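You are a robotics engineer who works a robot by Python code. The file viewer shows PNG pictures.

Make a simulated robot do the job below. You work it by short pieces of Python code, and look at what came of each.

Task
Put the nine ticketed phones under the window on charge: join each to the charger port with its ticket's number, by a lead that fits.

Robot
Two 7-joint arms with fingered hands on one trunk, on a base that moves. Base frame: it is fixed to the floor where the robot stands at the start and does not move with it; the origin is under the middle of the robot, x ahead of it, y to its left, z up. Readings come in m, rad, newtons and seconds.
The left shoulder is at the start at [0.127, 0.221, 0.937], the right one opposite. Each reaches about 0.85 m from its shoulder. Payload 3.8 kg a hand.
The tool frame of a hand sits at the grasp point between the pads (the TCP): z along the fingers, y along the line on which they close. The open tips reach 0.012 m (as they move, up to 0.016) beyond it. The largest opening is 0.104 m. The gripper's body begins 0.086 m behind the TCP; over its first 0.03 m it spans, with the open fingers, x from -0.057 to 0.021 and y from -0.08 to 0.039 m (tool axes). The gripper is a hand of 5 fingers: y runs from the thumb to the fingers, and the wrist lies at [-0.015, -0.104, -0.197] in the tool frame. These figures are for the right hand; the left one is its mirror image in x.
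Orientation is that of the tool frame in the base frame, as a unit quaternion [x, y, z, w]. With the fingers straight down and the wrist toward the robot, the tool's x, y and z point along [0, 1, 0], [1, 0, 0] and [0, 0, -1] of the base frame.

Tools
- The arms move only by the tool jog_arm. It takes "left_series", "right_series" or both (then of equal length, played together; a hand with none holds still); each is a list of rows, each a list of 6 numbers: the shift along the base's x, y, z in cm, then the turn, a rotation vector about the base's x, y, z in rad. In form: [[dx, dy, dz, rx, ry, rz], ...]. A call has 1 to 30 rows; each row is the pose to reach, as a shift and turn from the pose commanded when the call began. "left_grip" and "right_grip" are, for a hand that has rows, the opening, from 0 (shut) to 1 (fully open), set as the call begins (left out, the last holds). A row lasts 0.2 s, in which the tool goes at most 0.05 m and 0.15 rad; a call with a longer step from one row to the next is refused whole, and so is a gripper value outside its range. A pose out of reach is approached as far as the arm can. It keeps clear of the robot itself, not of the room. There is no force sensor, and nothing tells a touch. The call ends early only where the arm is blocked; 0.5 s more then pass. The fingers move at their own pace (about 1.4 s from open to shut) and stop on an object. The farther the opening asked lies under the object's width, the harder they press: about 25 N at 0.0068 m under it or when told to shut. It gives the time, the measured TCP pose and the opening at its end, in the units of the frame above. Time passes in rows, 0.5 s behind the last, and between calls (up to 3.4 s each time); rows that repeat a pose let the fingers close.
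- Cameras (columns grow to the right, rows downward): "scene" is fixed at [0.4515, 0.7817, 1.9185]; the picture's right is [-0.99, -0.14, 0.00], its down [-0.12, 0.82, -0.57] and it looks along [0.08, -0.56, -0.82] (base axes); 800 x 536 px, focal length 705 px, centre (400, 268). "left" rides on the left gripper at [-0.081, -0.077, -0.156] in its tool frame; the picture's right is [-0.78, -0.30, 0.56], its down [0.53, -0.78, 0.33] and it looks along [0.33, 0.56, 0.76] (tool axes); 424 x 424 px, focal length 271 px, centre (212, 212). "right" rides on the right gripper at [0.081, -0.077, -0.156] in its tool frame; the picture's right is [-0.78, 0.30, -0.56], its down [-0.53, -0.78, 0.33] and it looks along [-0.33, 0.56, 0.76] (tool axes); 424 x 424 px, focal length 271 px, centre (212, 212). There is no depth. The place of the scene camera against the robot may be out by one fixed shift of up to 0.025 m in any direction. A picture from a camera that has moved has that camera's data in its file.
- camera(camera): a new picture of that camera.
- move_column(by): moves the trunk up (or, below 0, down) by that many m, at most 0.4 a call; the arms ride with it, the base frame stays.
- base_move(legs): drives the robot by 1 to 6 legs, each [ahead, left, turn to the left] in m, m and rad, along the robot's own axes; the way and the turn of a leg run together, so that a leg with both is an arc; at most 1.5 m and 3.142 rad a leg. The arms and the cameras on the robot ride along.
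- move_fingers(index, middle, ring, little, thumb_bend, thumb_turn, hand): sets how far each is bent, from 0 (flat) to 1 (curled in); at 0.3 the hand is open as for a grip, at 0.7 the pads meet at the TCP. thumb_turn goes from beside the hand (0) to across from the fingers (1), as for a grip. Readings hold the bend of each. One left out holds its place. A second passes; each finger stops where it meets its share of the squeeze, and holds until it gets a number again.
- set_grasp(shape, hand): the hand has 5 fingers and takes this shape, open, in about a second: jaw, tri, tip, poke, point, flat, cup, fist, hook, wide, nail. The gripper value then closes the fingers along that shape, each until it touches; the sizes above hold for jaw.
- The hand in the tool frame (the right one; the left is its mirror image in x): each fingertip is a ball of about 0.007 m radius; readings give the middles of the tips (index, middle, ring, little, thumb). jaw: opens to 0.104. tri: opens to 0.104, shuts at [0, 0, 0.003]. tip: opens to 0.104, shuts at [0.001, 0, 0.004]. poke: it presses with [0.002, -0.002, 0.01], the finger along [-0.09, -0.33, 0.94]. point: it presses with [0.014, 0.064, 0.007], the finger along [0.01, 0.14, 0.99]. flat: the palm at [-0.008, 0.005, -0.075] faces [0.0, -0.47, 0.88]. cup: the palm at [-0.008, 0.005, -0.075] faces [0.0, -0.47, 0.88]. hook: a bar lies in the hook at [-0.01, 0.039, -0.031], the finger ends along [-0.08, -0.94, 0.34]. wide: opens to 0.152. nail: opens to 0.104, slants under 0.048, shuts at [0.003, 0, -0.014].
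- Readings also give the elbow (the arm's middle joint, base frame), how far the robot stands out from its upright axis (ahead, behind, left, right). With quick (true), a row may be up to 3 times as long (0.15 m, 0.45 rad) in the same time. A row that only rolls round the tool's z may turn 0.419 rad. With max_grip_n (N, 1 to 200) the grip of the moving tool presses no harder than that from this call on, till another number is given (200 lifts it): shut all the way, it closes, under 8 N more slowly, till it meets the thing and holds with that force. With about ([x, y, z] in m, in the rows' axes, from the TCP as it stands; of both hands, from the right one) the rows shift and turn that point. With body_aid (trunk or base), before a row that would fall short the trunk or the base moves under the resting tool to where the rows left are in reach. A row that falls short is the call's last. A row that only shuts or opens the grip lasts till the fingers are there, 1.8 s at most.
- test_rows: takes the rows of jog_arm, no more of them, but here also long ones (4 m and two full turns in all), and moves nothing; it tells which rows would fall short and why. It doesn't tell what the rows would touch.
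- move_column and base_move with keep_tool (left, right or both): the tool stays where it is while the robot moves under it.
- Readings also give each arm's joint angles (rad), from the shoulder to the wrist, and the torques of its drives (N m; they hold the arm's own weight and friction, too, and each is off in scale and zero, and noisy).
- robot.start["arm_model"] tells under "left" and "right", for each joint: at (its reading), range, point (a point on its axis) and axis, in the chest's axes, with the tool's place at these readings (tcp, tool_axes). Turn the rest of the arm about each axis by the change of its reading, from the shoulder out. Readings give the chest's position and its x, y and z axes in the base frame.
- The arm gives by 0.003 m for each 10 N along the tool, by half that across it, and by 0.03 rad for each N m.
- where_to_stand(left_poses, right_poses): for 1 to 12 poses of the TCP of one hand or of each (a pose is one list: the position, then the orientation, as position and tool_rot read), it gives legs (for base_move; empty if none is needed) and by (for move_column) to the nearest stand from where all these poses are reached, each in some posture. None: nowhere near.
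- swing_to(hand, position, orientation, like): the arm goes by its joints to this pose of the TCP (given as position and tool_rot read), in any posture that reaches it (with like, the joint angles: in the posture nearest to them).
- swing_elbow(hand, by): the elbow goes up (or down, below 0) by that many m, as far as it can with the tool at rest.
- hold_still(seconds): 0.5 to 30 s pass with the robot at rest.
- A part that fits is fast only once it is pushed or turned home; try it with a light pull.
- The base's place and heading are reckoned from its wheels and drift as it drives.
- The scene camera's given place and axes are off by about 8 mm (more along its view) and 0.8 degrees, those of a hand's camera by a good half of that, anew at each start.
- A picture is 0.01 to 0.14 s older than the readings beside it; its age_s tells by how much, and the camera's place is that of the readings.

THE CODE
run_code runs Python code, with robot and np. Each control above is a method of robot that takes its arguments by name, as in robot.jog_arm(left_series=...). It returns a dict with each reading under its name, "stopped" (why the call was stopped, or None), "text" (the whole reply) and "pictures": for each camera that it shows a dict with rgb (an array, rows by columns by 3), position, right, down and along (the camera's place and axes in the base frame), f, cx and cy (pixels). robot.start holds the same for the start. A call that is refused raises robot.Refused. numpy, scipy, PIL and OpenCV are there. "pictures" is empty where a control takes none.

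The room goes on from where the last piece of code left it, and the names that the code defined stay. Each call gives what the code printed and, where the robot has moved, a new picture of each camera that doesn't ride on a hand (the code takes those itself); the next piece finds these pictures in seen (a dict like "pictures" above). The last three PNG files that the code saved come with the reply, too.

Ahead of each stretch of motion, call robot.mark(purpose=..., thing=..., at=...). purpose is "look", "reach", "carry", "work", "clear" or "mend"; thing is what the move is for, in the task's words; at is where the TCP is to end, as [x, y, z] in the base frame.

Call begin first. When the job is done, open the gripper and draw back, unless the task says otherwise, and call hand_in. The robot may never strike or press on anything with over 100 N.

Request:
begin()

```text
The code runs in /workdir/runs/start0.
clock: 0.0
left_position: [0.5603, 0.2055, 1.1394]
left_tool_rot: [0.707, 0.707, 0.001, 0.0]
left_finger_gap: 0.1034
left_shape: jaw
left_bend: [0.3, 0.3, 0.3, 0.3, 0.3, 0.97]
left_fingertips: [[-0.0063, 0.058, 0.0028], [0.0103, 0.0594, 0.0038], [0.0278, 0.06, 0.0002], [0.0428, 0.0576, -0.0183], [0.0, -0.0593, 0.002]]
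left_joint angles: [2.536, 0.648, -1.033, 1.365, 1.374, -2.011, 0.651]
left_joint torques: [12.27, -2.0, 5.65, -1.23, -0.57, 0.71, 0.03]
left_elbow: [0.331, 0.3783, 1.0746]
right_position: [0.5028, -0.2558, 1.0843]
right_tool_rot: [0.707, 0.707, 0.0, 0.0]
right_finger_gap: 0.1036
right_shape: jaw
right_bend: [0.3, 0.3, 0.3, 0.3, 0.3, 0.97]
right_fingertips: [[0.0062, 0.0583, 0.0029], [-0.0114, 0.0593, 0.0046], [-0.0275, 0.0588, -0.0005], [-0.0437, 0.0576, -0.019], [0.0003, -0.0594, 0.002]]
right_joint angles: [2.423, 0.972, -0.962, 1.756, -1.623, 2.011, -2.409]
right_joint torques: [9.3, -4.02, 5.07, -0.69, -0.32, -0.49, 0.02]
right_elbow: [0.2876, -0.4482, 1.0263]
trunk travel left (down, up): [-0.05, 0.406]
robot x, y, heading: [-0.0009, -0.0026, -0.0]
stands out: [0.637, 0.316, 0.456, 0.526]
chest position: [0.0908, -0.0003, 0.9537]
chest axes: [[0.9097, 0.0, -0.4154], [0.0, 1.0, 0.0], [0.4154, 0.0, 0.9097]]
at 0 s; pictures: scene
```

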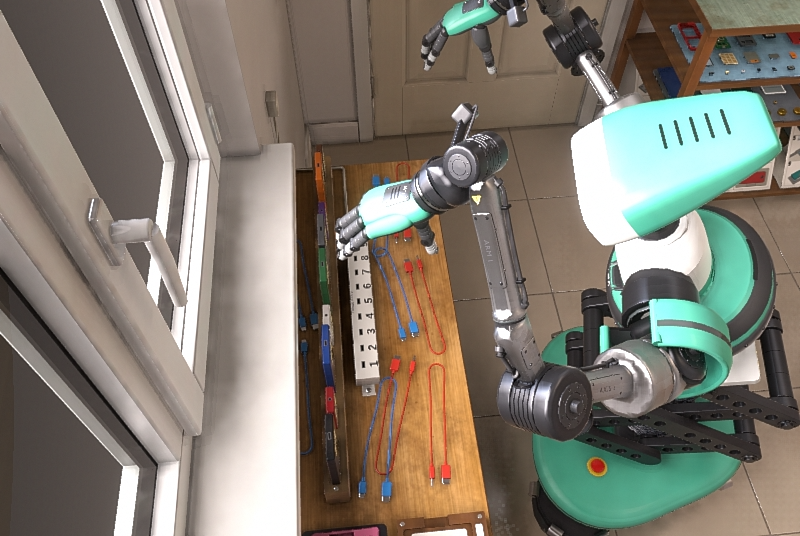

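```python
from PIL import Image
import json
print({k:(v if k not in('pictures','arm_model','text') else '...') for k,v in robot.start.items()})
print(robot.start['arm_model'])
def save(p,name,scale=1,crop=None):
    im=Image.fromarray(np.asarray(p['rgb']).astype(np.uint8))
    if crop: im=im.crop(crop)
    if scale!=1: im=im.resize((int(im.width*scale),int(im.height*scale)),Image.LANCZOS)
    im.save(name)
P={}
for c in ['scene','left','right']:
    r=robot.camera(camera=c)
    p=r['pictures'][c]; P[c]=p
    print(c,{k:v for k,v in p.items() if k!='rgb'})
save(P['scene'],'s.png',3,(280,130,520,536))
save(P['left'],'l.png',2)
save(P['right'],'r.png',2)
```

```text
{'stopped': None, 'text': '...', 'clock': 0.0, 'left_position': [0.5603, 0.2055, 1.1394], 'left_tool_rot': [0.707, 0.707, 0.001, 0.0], 'left_finger_gap': 0.1034, 'left_shape': 'jaw', 'left_bend': [0.3, 0.3, 0.3, 0.3, 0.3, 0.97], 'left_fingertips': [[-0.0063, 0.058, 0.0028], [0.0103, 0.0594, 0.0038], [0.0278, 0.06, 0.0002], [0.0428, 0.0576, -0.0183], [0.0, -0.0593, 0.002]], 'left_joint angles': [2.536, 0.648, -1.033, 1.365, 1.374, -2.011, 0.651], 'left_joint torques': [12.27, -2.0, 5.65, -1.23, -0.57, 0.71, 0.03], 'left_elbow': [0.331, 0.3783, 1.0746], 'right_position': [0.5028, -0.2558, 1.0843], 'right_tool_rot': [0.707, 0.707, 0.0, 0.0], 'right_finger_gap': 0.1036, 'right_shape': 'jaw', 'right_bend': [0.3, 0.3, 0.3, 0.3, 0.3, 0.97], 'right_fingertips': [[0.0062, 0.0583, 0.0029], [-0.0114, 0.0593, 0.0046], [-0.0275, 0.0588, -0.0005], [-0.0437, 0.0576, -0.019], [0.0003, -0.0594, 0.002]], 'right_joint angles': [2.423, 0.972, -0.962, 1.756, -1.623, 2.011, -2.409], 'right_joint torques': [9.3, -4.02, 5.07, -0.69, -0.32, -0.49, 0.02], 'right_elbow': [0.2876, -0.4482, 1.0263], 'trunk travel left (down, up)': [-0.05,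 0.406], 'robot x, y, heading': [-0.0009, -0.0026, -0.0], 'stands out': [0.637, 0.316, 0.456, 0.526], 'chest position': [0.0908, -0.0003, 0.9537], 'chest axes': [[0.9097, 0.0, -0.4154], [0.0, 1.0, 0.0], [0.4154, 0.0, 0.9097]], 'pictures': '...', 'arm_model': '...'}
{'left': {'at': [2.53596, 0.64734, -1.03393, 1.3652, 1.37427, -2.0101, 0.65066], 'range': [[-1.15192, 2.96706], [-0.40143, 2.56563], [-2.56563, 2.56563], [0.03491, 2.51327], [-2.86234, 2.86234], [-2.00713, 2.00713], [-3.00197, 3.00197]], 'point': [[0.0395, 0.1521, 0.0001], [0.0395, 0.2211, 0.0001], [0.0793, 0.2739, 0.0576], [0.1684, 0.3769, 0.2129], [0.1791, 0.341, 0.3153], [0.1723, 0.2188, 0.5017], [0.2206, 0.2188, 0.4755]], 'axis': [[0.0, -1.0, 0.0], [-0.8223, 0.0, 0.569], [-0.4539, -0.6031, -0.656], [0.8821, -0.408, -0.2353], [0.0304, 0.5479, -0.836], [-0.2888, -0.7959, -0.5321], [-0.879, 0.0001, 0.4768]], 'slides': [False, False, False, False, False, False, False], 'tcp': [0.3492, 0.2038, 0.3656], 'tool_axes': [[0.0, 1.0, -0.0004], [0.9098, 0.0002, 0.4151], [0.4151, -0.0003, -0.9098]]}, 'right': {'at': [2.42234, 0.97215, -0.96133, 1.7558, -1.62281, 2.00992, -2.40821], 'range': [[-1.15192, 2.96706], [-0.40143, 2.56563], [-2.56563, 2.56563], [0.03491, 2.51327], [-2.86234, 2.86234], [-2.00713, 2.00713], [-3.00197, 3.00197]], 'point': [[0.0395, -0.1521, 0.0001], [0.0395, -0.2211, 0.0001], [0.0721, -0.2935, 0.0373], [0.1484, -0.4487, 0.1502], [0.1536, -0.4065, 0.2506], [0.1418, -0.2714, 0.4276], [0.1901, -0.2714, 0.4014]], 'axis': [[0.0, -1.0, 0.0], [0.7526, 0.0, -0.6585], [0.3711, -0.8261, 0.4241], [-0.9285, -0.3226, 0.1841], [-0.0532, 0.6061, 0.7936], [-0.3189, 0.7428, -0.5887], [0.8791, -0.0003, -0.4766]], 'slides': [False, False, False, False, False, False, False], 'tcp': [0.3187, -0.2564, 0.2916], 'tool_axes':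 [[0.0002, 1.0, -0.0003], [0.9097, -0.0001, 0.4153], [0.4153, -0.0003, -0.9097]]}}
scene {'position': array([0.4515, 0.7817, 1.9185]), 'right': array([-0.9899, -0.1415,  0.    ]), 'down': array([-0.1167,  0.8163, -0.5657]), 'along': array([ 0.0801, -0.56  , -0.8246]), 'f': 705.4, 'cx': 400.0, 'cy': 268.0, 'age_s': 0.032}
left {'position': array([0.4844, 0.1219, 1.2959]), 'right': array([-0.2952, -0.7768, -0.5562]), 'down': array([-0.7771,  0.5338, -0.3334]), 'along': array([ 0.5559,  0.3339, -0.7613]), 'f': 271.3, 'cx': 212.0, 'cy': 212.0, 'age_s': 0.05}
right {'position': array([ 0.4252, -0.1743,  1.2395]), 'right': array([ 0.2972, -0.7754,  0.5573]), 'down': array([-0.7761, -0.5361, -0.332 ]), 'along': array([ 0.5562, -0.3338, -0.7611]), 'f': 271.3, 'cx': 212.0, 'cy': 212.0, 'age_s': 0.025}
at 0 s; pictures: s.png, l.png, r.png
```

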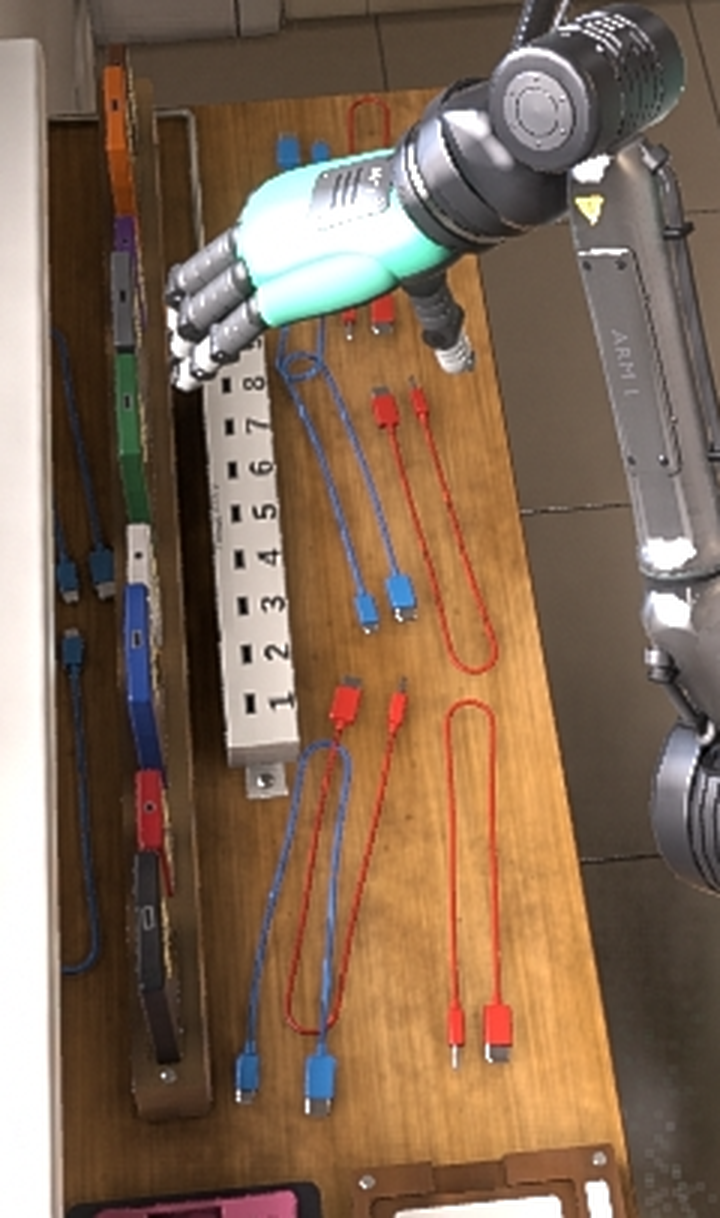

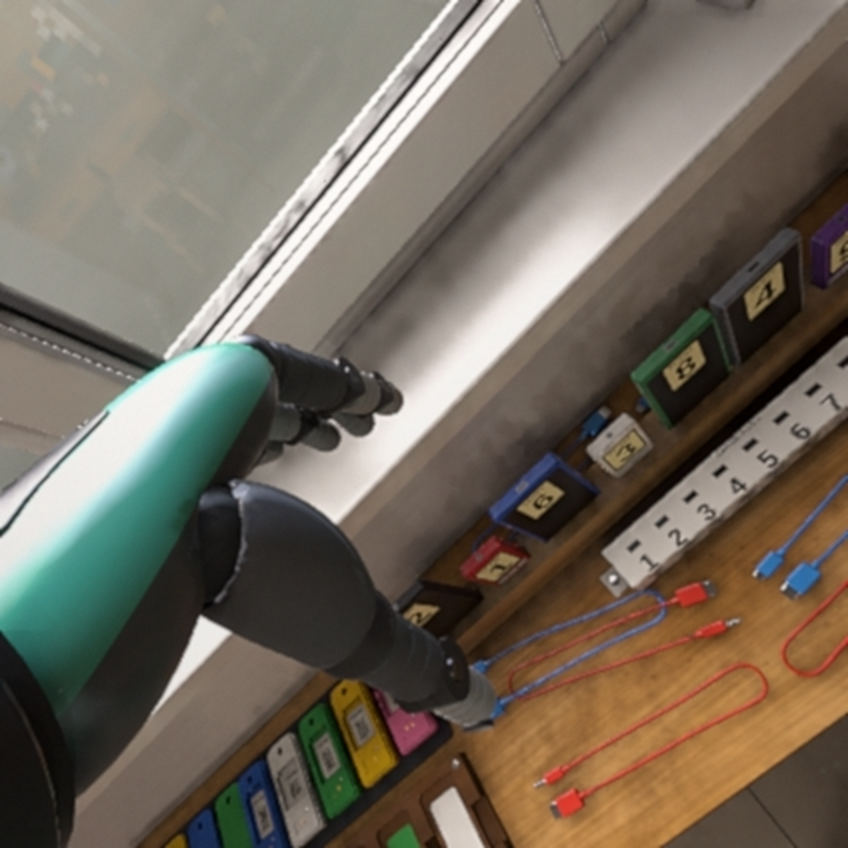

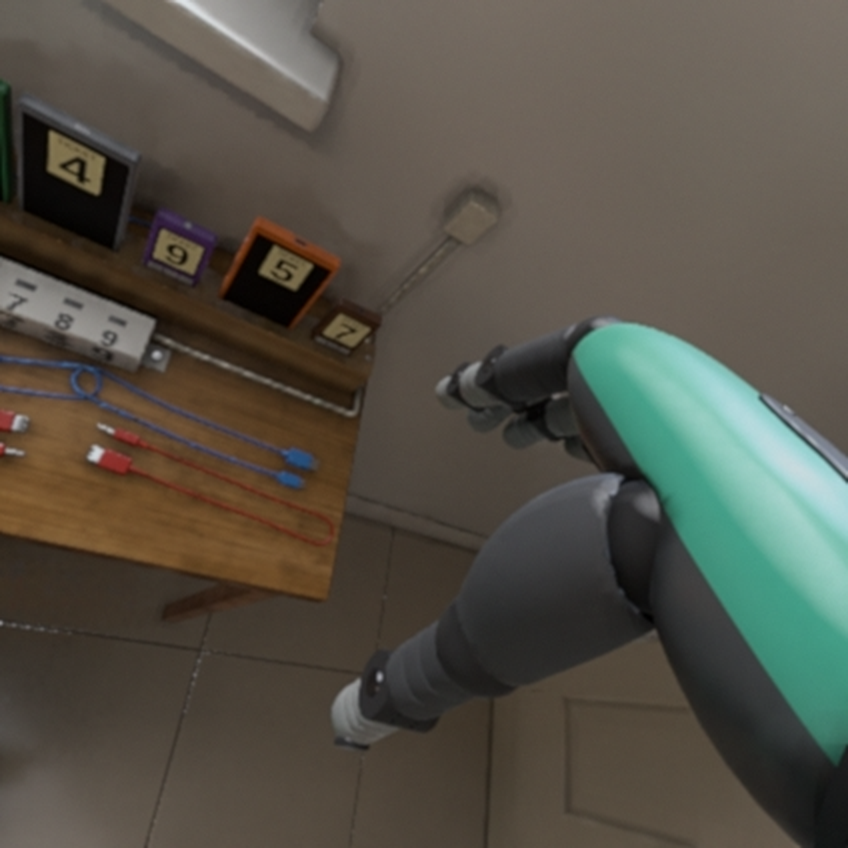

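```python
import cv2
from scipy.spatial.transform import Rotation as Rot
def ray(p,u,v):
    d=np.array(p['along'])+np.array(p['right'])*(u-p['cx'])/p['f']+np.array(p['down'])*(v-p['cy'])/p['f']
    return np.array(p['position'],float),d/np.linalg.norm(d)
def onz(p,u,v,z):
    o,d=ray(p,u,v); return o+d*(z-o[2])/d[2]
def proj(p,X):
    d=np.array(X,float)-p['position']; z=d@p['along']
    return np.array([p['cx']+p['f']*(d@p['right'])/z,p['cy']+p['f']*(d@p['down'])/z])
def tri(obs):
    A=np.zeros((3,3));b=np.zeros(3)
    for p,u,v in obs:
        o,d=ray(p,u,v);M=np.eye(3)-np.outer(d,d);A+=M;b+=M@o
    X=np.linalg.solve(A,b)
    return X,[np.round(proj(p,X)-[u,v],1) for p,u,v in obs]
from PIL import ImageDraw
def zoom(p,name,box,s,step=20):
    im=Image.fromarray(np.asarray(p['rgb']).astype(np.uint8)).crop(box)
    im=im.resize((im.width*s,im.height*s),Image.BICUBIC)
    d=ImageDraw.Draw(im)
    for u in range((box[0]//step+1)*step,box[2],step):
        x=(u-box[0]+.5)*s; d.line([(x,0),(x,8)],fill='yellow'); d.text((x+2,8),str(u),fill='yellow')
    for v in range((box[1]//step+1)*step,box[3],step):
        y=(v-box[1]+.5)*s; d.line([(0,y),(8,y)],fill='yellow'); d.text((10,y-4),str(v),fill='yellow')
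    im.save(name)
zoom(P['scene'],'a.png',(290,140,460,350),5)
zoom(P['scene'],'b.png',(290,330,480,536),5)
zoom(P['left'],'c.png',(180,90,424,424),4)
```

```text
at 0 s; pictures: a.png, b.png, c.png
```

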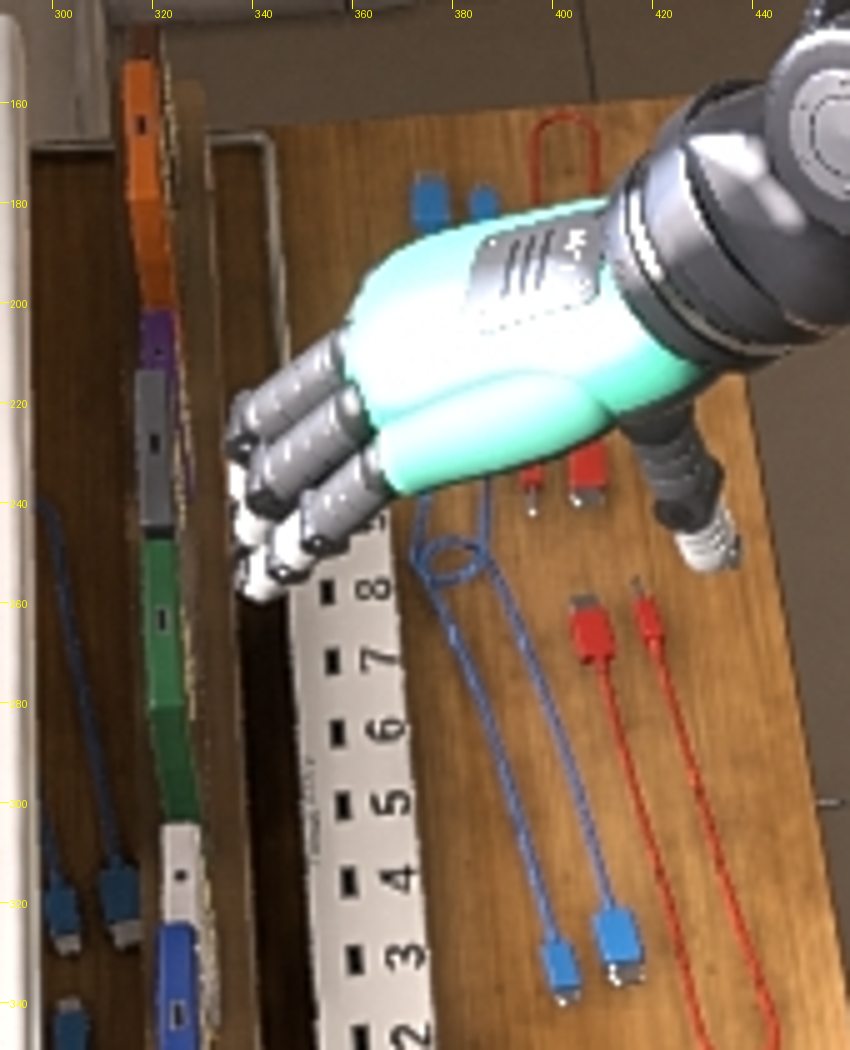

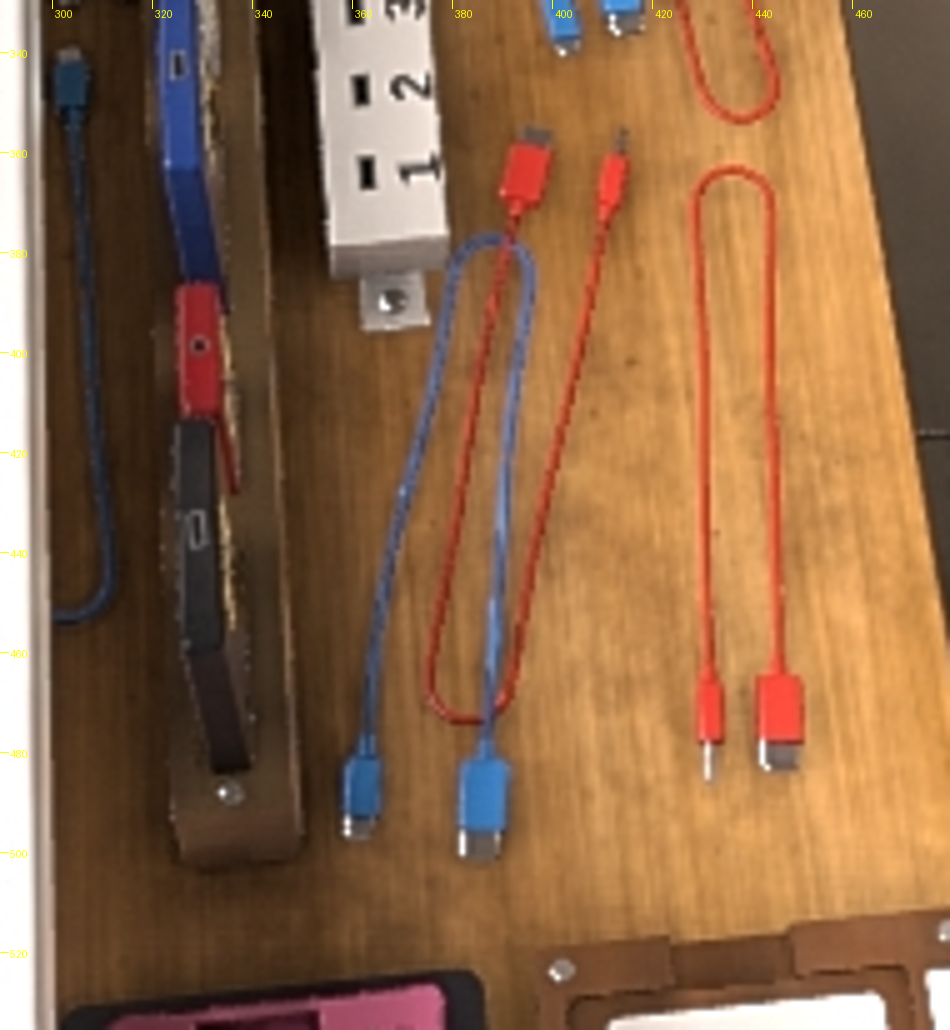

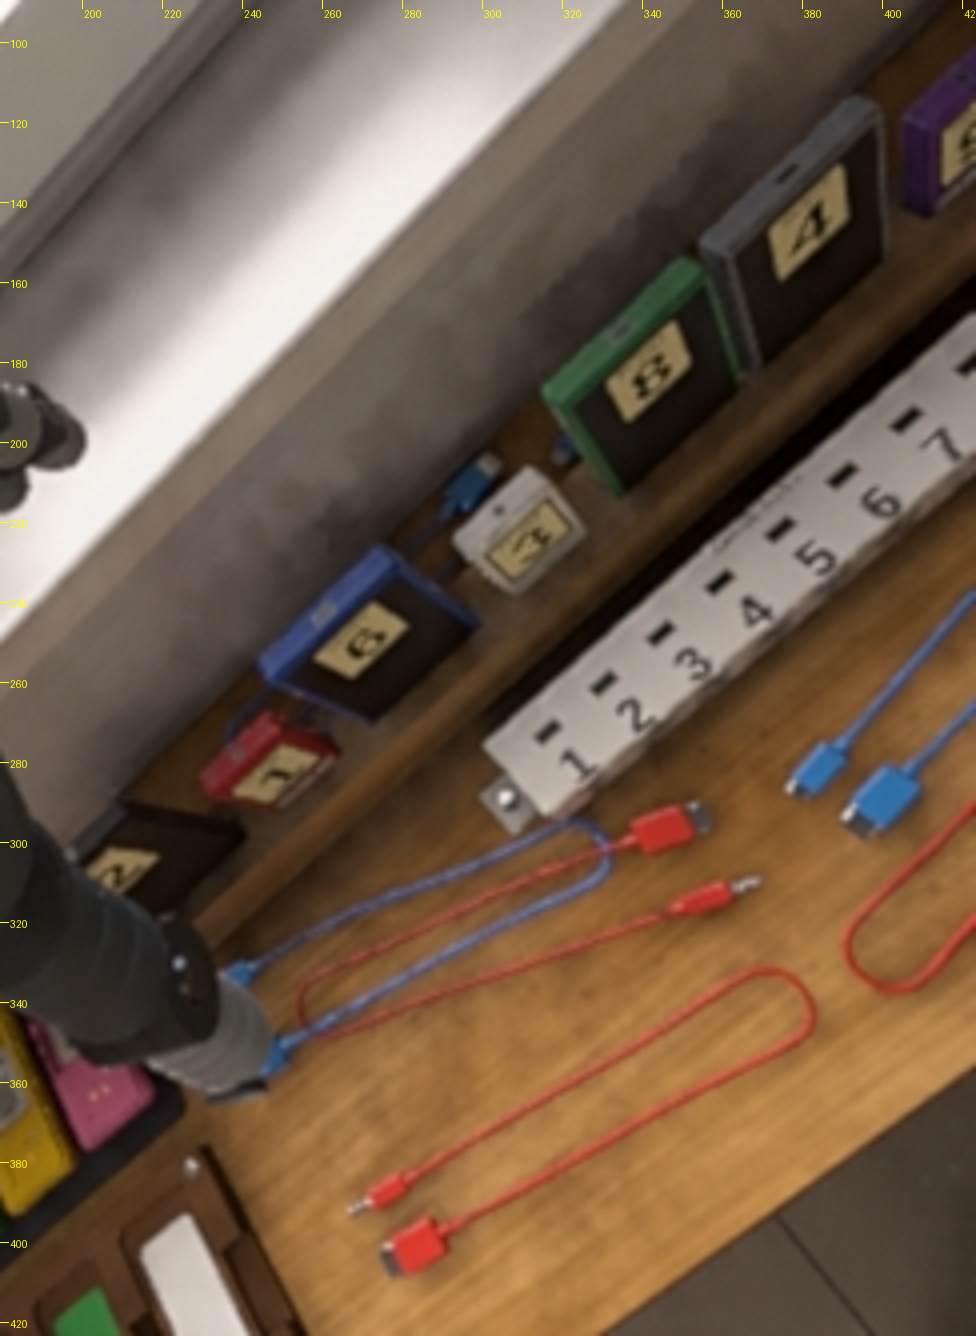

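```python
S,L,R=P['scene'],P['left'],P['right']
def a_(x,y): return (S,290+x/5-.5,140+y/5-.5)
def b_(x,y): return (S,290+x/5-.5,330+y/5-.5)
def c_(x,y): return (L,180+x/4-.5,90+y/4-.5)
def r_(x,y): return (R,x/2-.5,y/2-.5)
pts={'port1':[b_(367,173),c_(547,732)],'port2':[b_(361,90),c_(603,684)],'port4':[a_(349,882),c_(720,582)],
'port7':[a_(333,661),c_(906,420),r_(26,286)],'port7LR':[c_(906,420),r_(26,286)],'port8':[a_(327,592),r_(73,303)],
'ph1':[b_(198,345),c_(238,747)],'ph6':[b_(178,64),c_(323,613)],'ph3':[a_(180,875),c_(499,510)],'ph8':[a_(162,619),c_(622,329)],
'ph4':[a_(155,443),c_(788,175),r_(82,128)],'ph9':[a_(157,352),r_(187,225)],'ph5':[a_(142,125),r_(301,243)],
'redA_1':[b_(779,708),c_(417,1246)],'redb_1':[b_(710,708),c_(385,1192)],'redA_2':[b_(526,174),c_(663,829)],'redb_2':[b_(613,180),c_(706,898)],
'blueA':[a_(617,935),c_(885,798)],'blueC':[a_(560,965),c_(817,769)],'blueA_r':[a_(431,203),r_(297,458)],
'screw':[b_(392,300),c_(507,799)],'behindC':[b_(71,85),c_(470,488)]}
for k,o in pts.items():
    X,e=tri(o);print(k,np.round(X,4),e)
zoom(R,'c.png',(0,30,210,320),5)
```

```text
port1 [0.6138 0.2046 0.7464] [array([-5.7, -2.4]), array([2.2, 5.9])]
port2 [0.6217 0.1709 0.7471] [array([-5.5, -2.5]), array([2.2, 5.9])]
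port4 [0.6381 0.1034 0.7479] [array([-5.3, -2.9]), array([2.1, 6.2])]
port7 [ 0.6659 -0.0012  0.7432] [array([-6.3, -3.3]), array([3.3, 4.8]), array([-3.3,  0.9])]
port7LR [ 0.6749 -0.0025  0.7396] [array([0.5, 1.4]), array([ 1.3, -0.9])]
port8 [ 0.67   -0.0347  0.7419] [array([-4.1, -2.7]), array([-5.3,  3.3])]
ph1 [0.6468 0.3189 0.8387] [array([-6.5, -3.2]), array([1.7, 6.4])]
ph6 [0.6632 0.2409 0.886 ] [array([-5.3, -3.3]), array([1.5, 6.1])]
ph3 [0.6823 0.1629 0.843 ] [array([-4.9, -3.5]), array([1.4, 6. ])]
ph8 [0.6989 0.0861 0.8917] [array([-4.2, -4.2]), array([0.7, 6.9])]
ph4 [0.7237 0.0019 0.8821] [array([-6. , -4.2]), array([3.6, 4.2]), array([-5.3,  0.1])]
ph9 [ 0.7399 -0.078   0.8347] [array([-3.6, -3.6]), array([-5.4,  2.9])]
ph5 [ 0.7581 -0.1585  0.8798] [array([-3.3, -4.6]), array([-6. ,  2.8])]
redA_1 [0.4414 0.3757 0.7164] [array([-6.2, -0.5]), array([2.7, 6.7])]
redb_1 [0.4651 0.3799 0.7201] [array([-6.3, -0.7]), array([2.5, 6.5])]
redA_2 [0.5583 0.1836 0.7172] [array([-5.9, -1.7]), array([3. , 6.2])]
redb_2 [0.5254 0.1824 0.7175] [array([-5.9, -1.3]), array([3.4, 6.5])]
blueA [0.5344 0.0972 0.7157] [array([-5.3, -1.4]), array([3.7, 6.2])]
blueC [0.555  0.1133 0.7163] [array([-5.5, -1.7]), array([3.3, 6.2])]
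blueA_r [ 0.6664 -0.2747  0.7151] [array([-3.6, -3.2]), array([-4.3,  3. ])]
screw [0.5998 0.2419 0.7197] [array([-6.1, -2.2]), array([2.3, 5.9])]
behindC [0.7346 0.1803 0.7532] [array([-8. , -6.3]), array([1.6, 8.9])]
at 0 s; pictures: c.png
```

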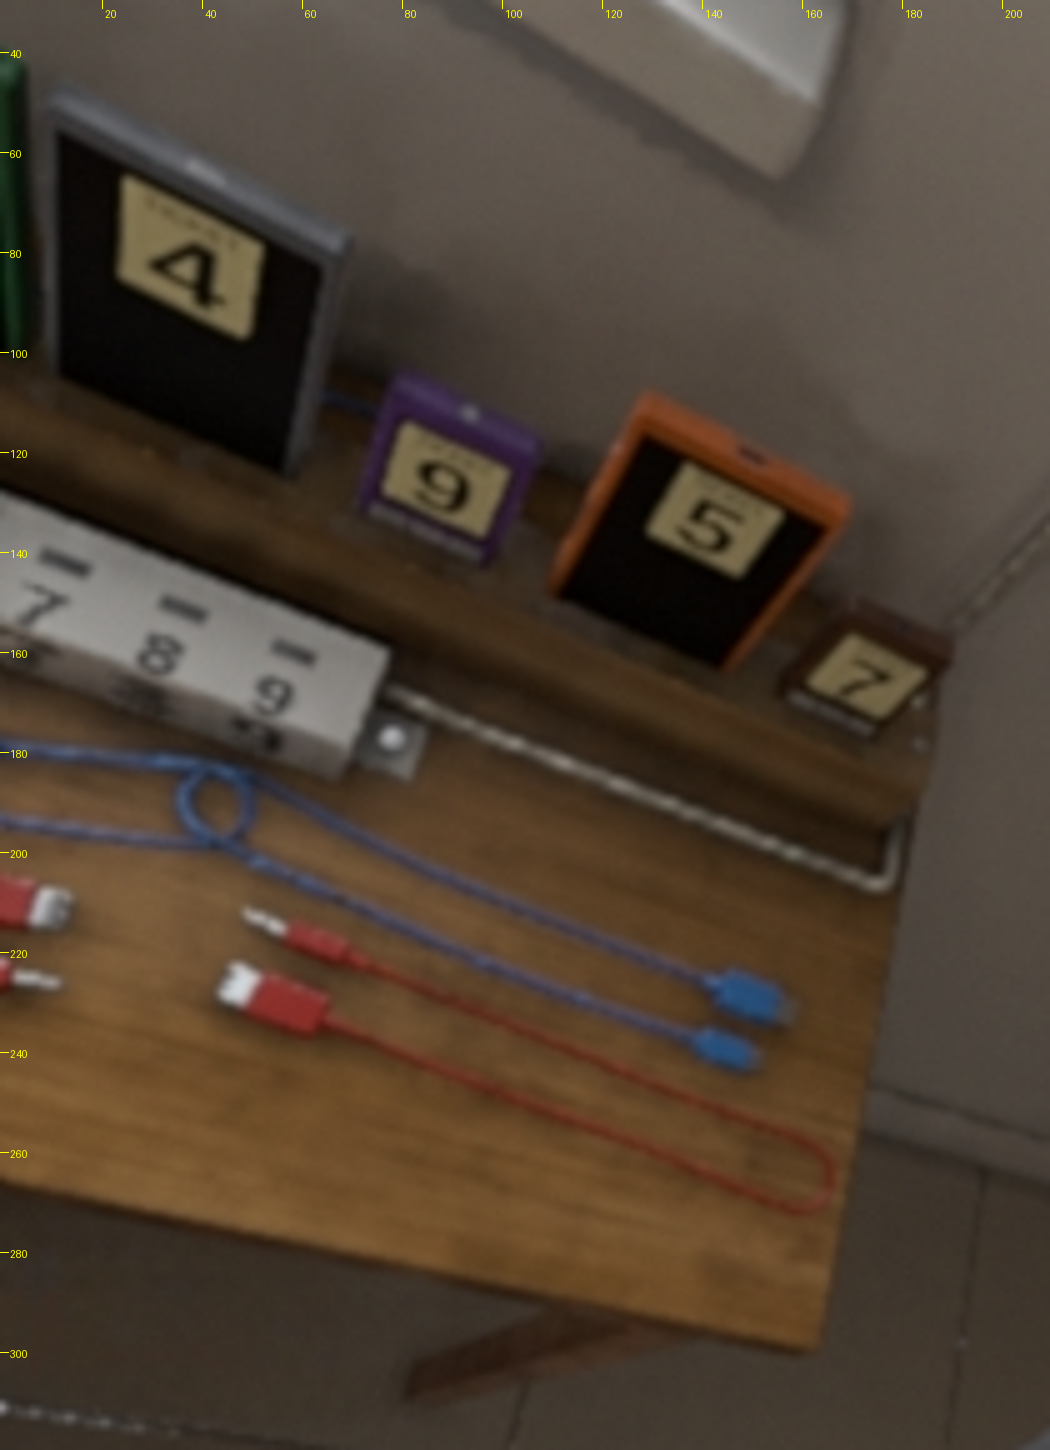

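```python
def pose(r,h): return np.array(r[h+'_position'],float),Rot.from_quat(r[h+'_tool_rot'])
st=robot.start
for h in ['left','right']:
    p,Rr=pose(st,h)
    for t in st[h+'_fingertips']:
        X=p+Rr.apply(t); print(h,np.round(X,4),np.round(proj(S,X),1),np.round(proj(P[h],X),1))
zoom(S,'a.png',(400,0,520,100),8,10)
zoom(S,'b.png',(180,100,360,300),5)
zoom(S,'c.png',(270,180,350,500),4)
```

```text
left [0.6183 0.1992 1.1367] [340.7 230.2] [198.5 200.1]
left [0.6197 0.2158 1.1357] [337.5 240. ] [183.8 210.1]
left [0.6203 0.2333 1.1393] [334.5 248.5] [165.7 219.1]
left [0.6179 0.2483 1.1578] [333.  249.6] [137.6 224. ]
left [0.501  0.2055 1.1373] [423.6 243.1] [243.6 357.4]
right [ 0.5611 -0.2496  1.0814] [420.7  57.4] [225.1 196.5]
right [ 0.5621 -0.2672  1.0797] [421.3  51.9] [240.1 208. ]
right [ 0.5616 -0.2833  1.0848] [422.8  44. ] [257.8 216.6]
right [ 0.5604 -0.2995  1.1033] [424.8  29.9] [287.4 221.1]
right [ 0.4434 -0.2555  1.0823] [486.  61.] [178.7 353.1]
at 0 s; pictures: a.png, b.png, c.png
```

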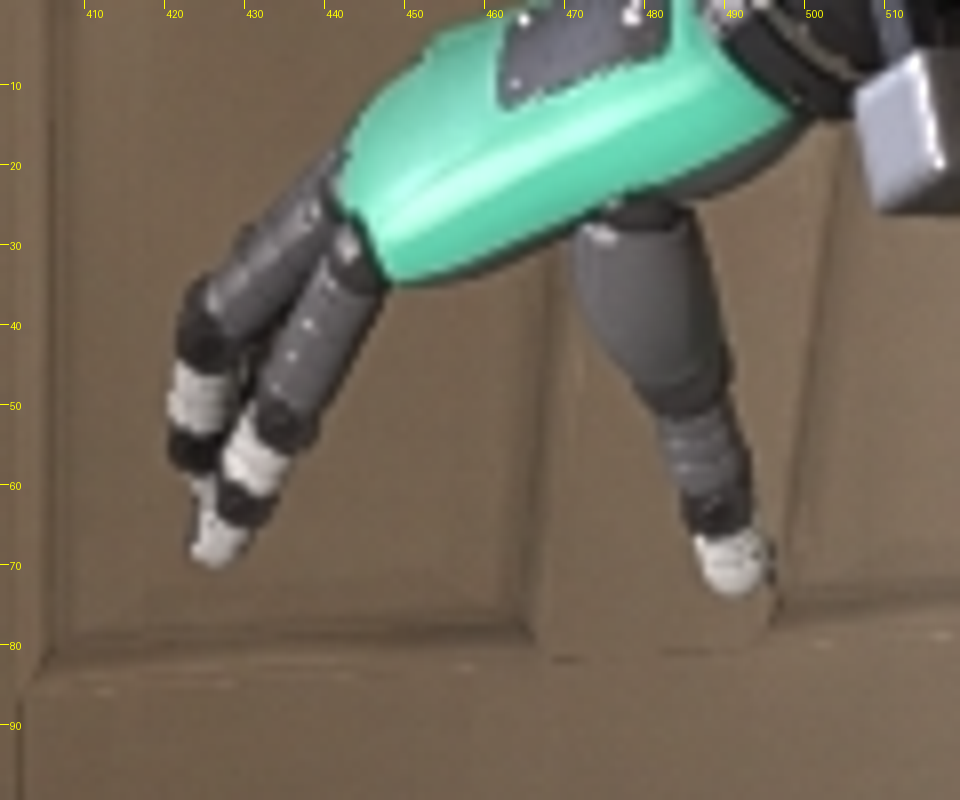

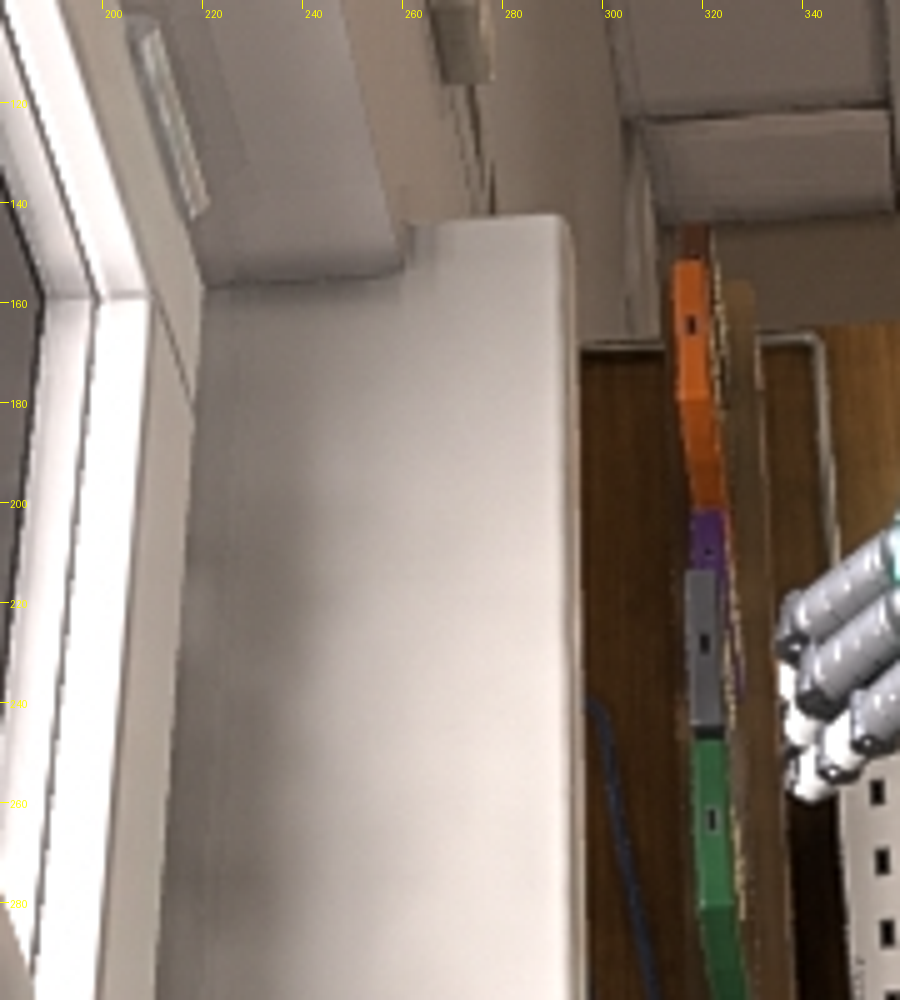

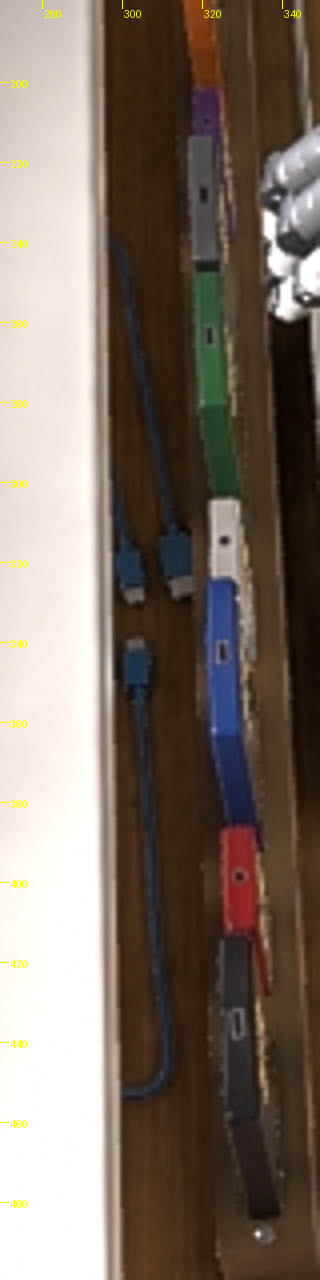

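```python
from scipy.optimize import least_squares
np.set_printoptions(precision=4,suppress=True,linewidth=170)
for k in P: P[k]['cam']=k
CAL={k:np.zeros(6) for k in P}
def fix(p,cal=None):
    c=(cal or CAL)[p['cam']]
    M=np.array([p['right'],p['down'],p['along']]).T
    U,_,Vt=np.linalg.svd(M);M=U@Vt
    M2=M@Rot.from_rotvec(c[3:]).as_matrix()
    q=dict(p);q['position']=np.array(p['position'])+M@c[:3];q['right'],q['down'],q['along']=M2.T
    return q
OBS={k:list(v) for k,v in pts.items() if k not in('port7LR','behindC')}
def r5(x,y): return (R,x/5-.5,30+y/5-.5)
OBS['port7'][2]=r5(65,562);OBS['port8'][1]=r5(183,608);OBS['ph4'][2]=r5(205,171);OBS['ph9'][1]=r5(470,412);OBS['ph5'][1]=r5(752,455);OBS['blueA_r'][1]=r5(748,997)
OBS['blueC_r']=[a_(483,207),r5(724,1048)]
OBS['behindC']=[(S,270+131/4-.5,180+568/4-.5)]
del OBS['behindC']
KN=[]
pl,Rl=pose(st,'left');pr,Rr=pose(st,'right')
KN.append(((S,491,69.5),pr+Rr.apply(st['right_fingertips'][4]),1.5))
KN.append(((S,431,248.5),pl+Rl.apply(st['left_fingertips'][4]),1.5))
KN.append(((S,426,66.5),pr+Rr.apply(st['right_fingertips'][0]),2))
def BA(OBS,KN):
    keys=list(OBS);X0=[tri([(fix(p),u,v) for p,u,v in OBS[k]])[0] for k in keys]
    def un(x): return {'scene':x[:6],'left':x[6:12],'right':x[12:18]},x[18:].reshape(-1,3)
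    def f(x):
        cal,X=un(x);r=[];cache={}
        def F(p):
            if id(p) not in cache: cache[id(p)]=fix(p,cal)
            return cache[id(p)]
        for k,Xi in zip(keys,X):
            for p,u,v in OBS[k]: r+=list((proj(F(p),Xi)-[u,v])/0.5)
        for (p,u,v),Xk,s in KN: r+=list((proj(F(p),Xk)-[u,v])/s)
        r+=list(cal['scene'][:3]/0.018)+list(cal['scene'][3:]/0.009)
        for h in('left','right'): r+=list(cal[h][:3]/0.003)+list(cal[h][3:]/0.005)
        return np.array(r)
    s=least_squares(f,np.r_[CAL['scene'],CAL['left'],CAL['right'],np.ravel(X0)],x_scale=0.01)
    cal,X=un(s.x);return cal,dict(zip(keys,X)),s
cal,XP,s=BA(OBS,KN);CAL.update(cal);print(cal,np.sqrt(np.mean(s.fun**2)))
d=XP['port1']-XP['port8'];TH=np.arctan2(-d[0],d[1]);print(np.degrees(TH),np.linalg.norm(d)/7)
d=XP['ph1']-XP['ph5'];print(np.degrees(np.arctan2(-d[0],d[1])))
RT=Rot.from_euler('z',TH)
for k,X in XP.items(): print(k,X,RT.inv().apply(X))
Sf,Lf,Rf=fix(S),fix(L),fix(R)
print('behind',[RT.inv().apply(onz(Sf,270+x/4-.5,180+y/4-.5,0.715)) for x,y in[(177,553),(131,568),(137,663),(110,242),(125,1095),(168,1050)]])
X,e=tri([(Sf,292,142.5),(Rf,*r5(815,102)[1:])]);print('sill corner',RT.inv().apply(X),e)
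```

```text
{'scene': array([-0.0061,  0.0021, -0.0145,  0.0098, -0.0059,  0.0067]), 'left': array([ 0.0018,  0.0006, -0.0039, -0.0037,  0.0033, -0.0006]), 'right': array([-0.0009, -0.0006,  0.0005,  0.0001, -0.0005,  0.0013])} 0.35062348993756176
13.593796895416137 0.03491330112726094
13.386576831460912
port1 [0.62   0.1997 0.7463] [0.6496 0.0484 0.7463]
port2 [0.628  0.1656 0.7467] [0.6494 0.0134 0.7467]
port4 [0.6449 0.097  0.7462] [ 0.6497 -0.0573  0.7462]
port7 [ 0.6688 -0.0041  0.7495] [ 0.6491 -0.1611  0.7495]
port8 [ 0.6774 -0.0378  0.7489] [ 0.6496 -0.1959  0.7489]
ph1 [0.6537 0.3157 0.8367] [0.7096 0.1533 0.8367]
ph6 [0.6708 0.2369 0.8835] [0.7077 0.0726 0.8835]
ph3 [0.6907 0.157  0.8388] [ 0.7083 -0.0098  0.8388]
ph8 [0.7095 0.0773 0.8842] [ 0.7078 -0.0916  0.8842]
ph4 [ 0.7283 -0.0018  0.8836] [ 0.7075 -0.1729  0.8836]
ph9 [ 0.7486 -0.0815  0.8397] [ 0.7085 -0.2552  0.8397]
ph5 [ 0.7674 -0.162   0.8846] [ 0.7078 -0.3378  0.8846]
redA_1 [0.4462 0.3718 0.7197] [0.5211 0.2565 0.7197]
redb_1 [0.47   0.3761 0.7227] [0.5452 0.2551 0.7227]
redA_2 [0.5636 0.179  0.7204] [0.5898 0.0415 0.7204]
redb_2 [0.5304 0.1781 0.7225] [0.5574 0.0484 0.7225]
blueA [0.5391 0.093  0.7226] [ 0.5458 -0.0363  0.7226]
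blueC [0.56   0.1087 0.7212] [ 0.5699 -0.026   0.7212]
blueA_r [ 0.674  -0.2791  0.7229] [ 0.5895 -0.4297  0.7229]
screw [0.6057 0.2374 0.7201] [0.6446 0.0884 0.7201]
blueC_r [ 0.6498 -0.2805  0.7218] [ 0.5657 -0.4253  0.7218]
behind [array([ 0.7413, -0.0813,  0.715 ]), array([ 0.7644, -0.0749,  0.715 ]), array([ 0.7625, -0.0206,  0.715 ]), array([ 0.772 , -0.2814,  0.715 ]), array([0.772 , 0.1972, 0.715 ]), array([0.7524, 0.1783, 0.715 ])]
sill corner [ 0.7475 -0.3077  0.9811] [array([-0.3, -0.5]), array([-0.7,  0.3])]
at 0 s; pictures: none, as the robot has not moved
```

```python
TH=np.radians(13.5);RT=Rot.from_euler('z',TH)
def T2B(x): return RT.apply(x)
def B2T(x): return RT.inv().apply(x)
def ortho(p,z,ur,vr,res=0.001,name=None,grid=0.05,gain=1):
    # picture: up = +u, left = +v
    us=np.arange(ur[1],ur[0],-res);vs=np.arange(vr[1],vr[0],-res)
    U,V=np.meshgrid(us,vs,indexing='ij');X=T2B(np.c_[U.ravel(),V.ravel(),np.full(U.size,z)])
    d=X-p['position'];zz=np.maximum(d@p['along'],1e-3)
    mx=(p['cx']+p['f']*(d@p['right'])/zz).reshape(U.shape).astype(np.float32);my=(p['cy']+p['f']*(d@p['down'])/zz).reshape(U.shape).astype(np.float32)
    a=cv2.remap(np.asarray(p['rgb']).astype(np.uint8),mx,my,cv2.INTER_CUBIC)
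    if gain!=1: a=(255*(a/255.)**(1/gain)).astype(np.uint8)
    im=Image.fromarray(a);dr=ImageDraw.Draw(im)
    if grid:
        for u in np.arange(np.ceil(ur[0]/grid)*grid,ur[1],grid):
            y=(ur[1]-u)/res;dr.line([(0,y),(8,y)],fill='yellow');dr.text((10,y-5),'%.3f'%u,fill='yellow')
            for v in np.arange(np.ceil(vr[0]/grid)*grid,vr[1],grid): 
                x=(vr[1]-v)/res;dr.point([(x,y),(x+1,y),(x-1,y),(x,y+1),(x,y-1)],fill='cyan')
        for v in np.arange(np.ceil(vr[0]/grid)*grid,vr[1],grid):
            x=(vr[1]-v)/res;dr.line([(x,0),(x,8)],fill='yellow');dr.text((x-12,10),'%.3f'%v,fill='yellow')
    if name: im.save(name)
    return im
ortho(Sf,0.718,(0.42,0.85),(-0.52,0.4),0.0007,'a.png',gain=1.3)
ortho(Lf,0.718,(0.42,0.9),(-0.3,0.75),0.0007,'b.png',gain=1.3)
ortho(Rf,0.718,(0.42,0.9),(-0.6,-0.1),0.0007,'c.png',gain=1.6)
```

```text
at 0 s; pictures: a.png, b.png, c.png
```

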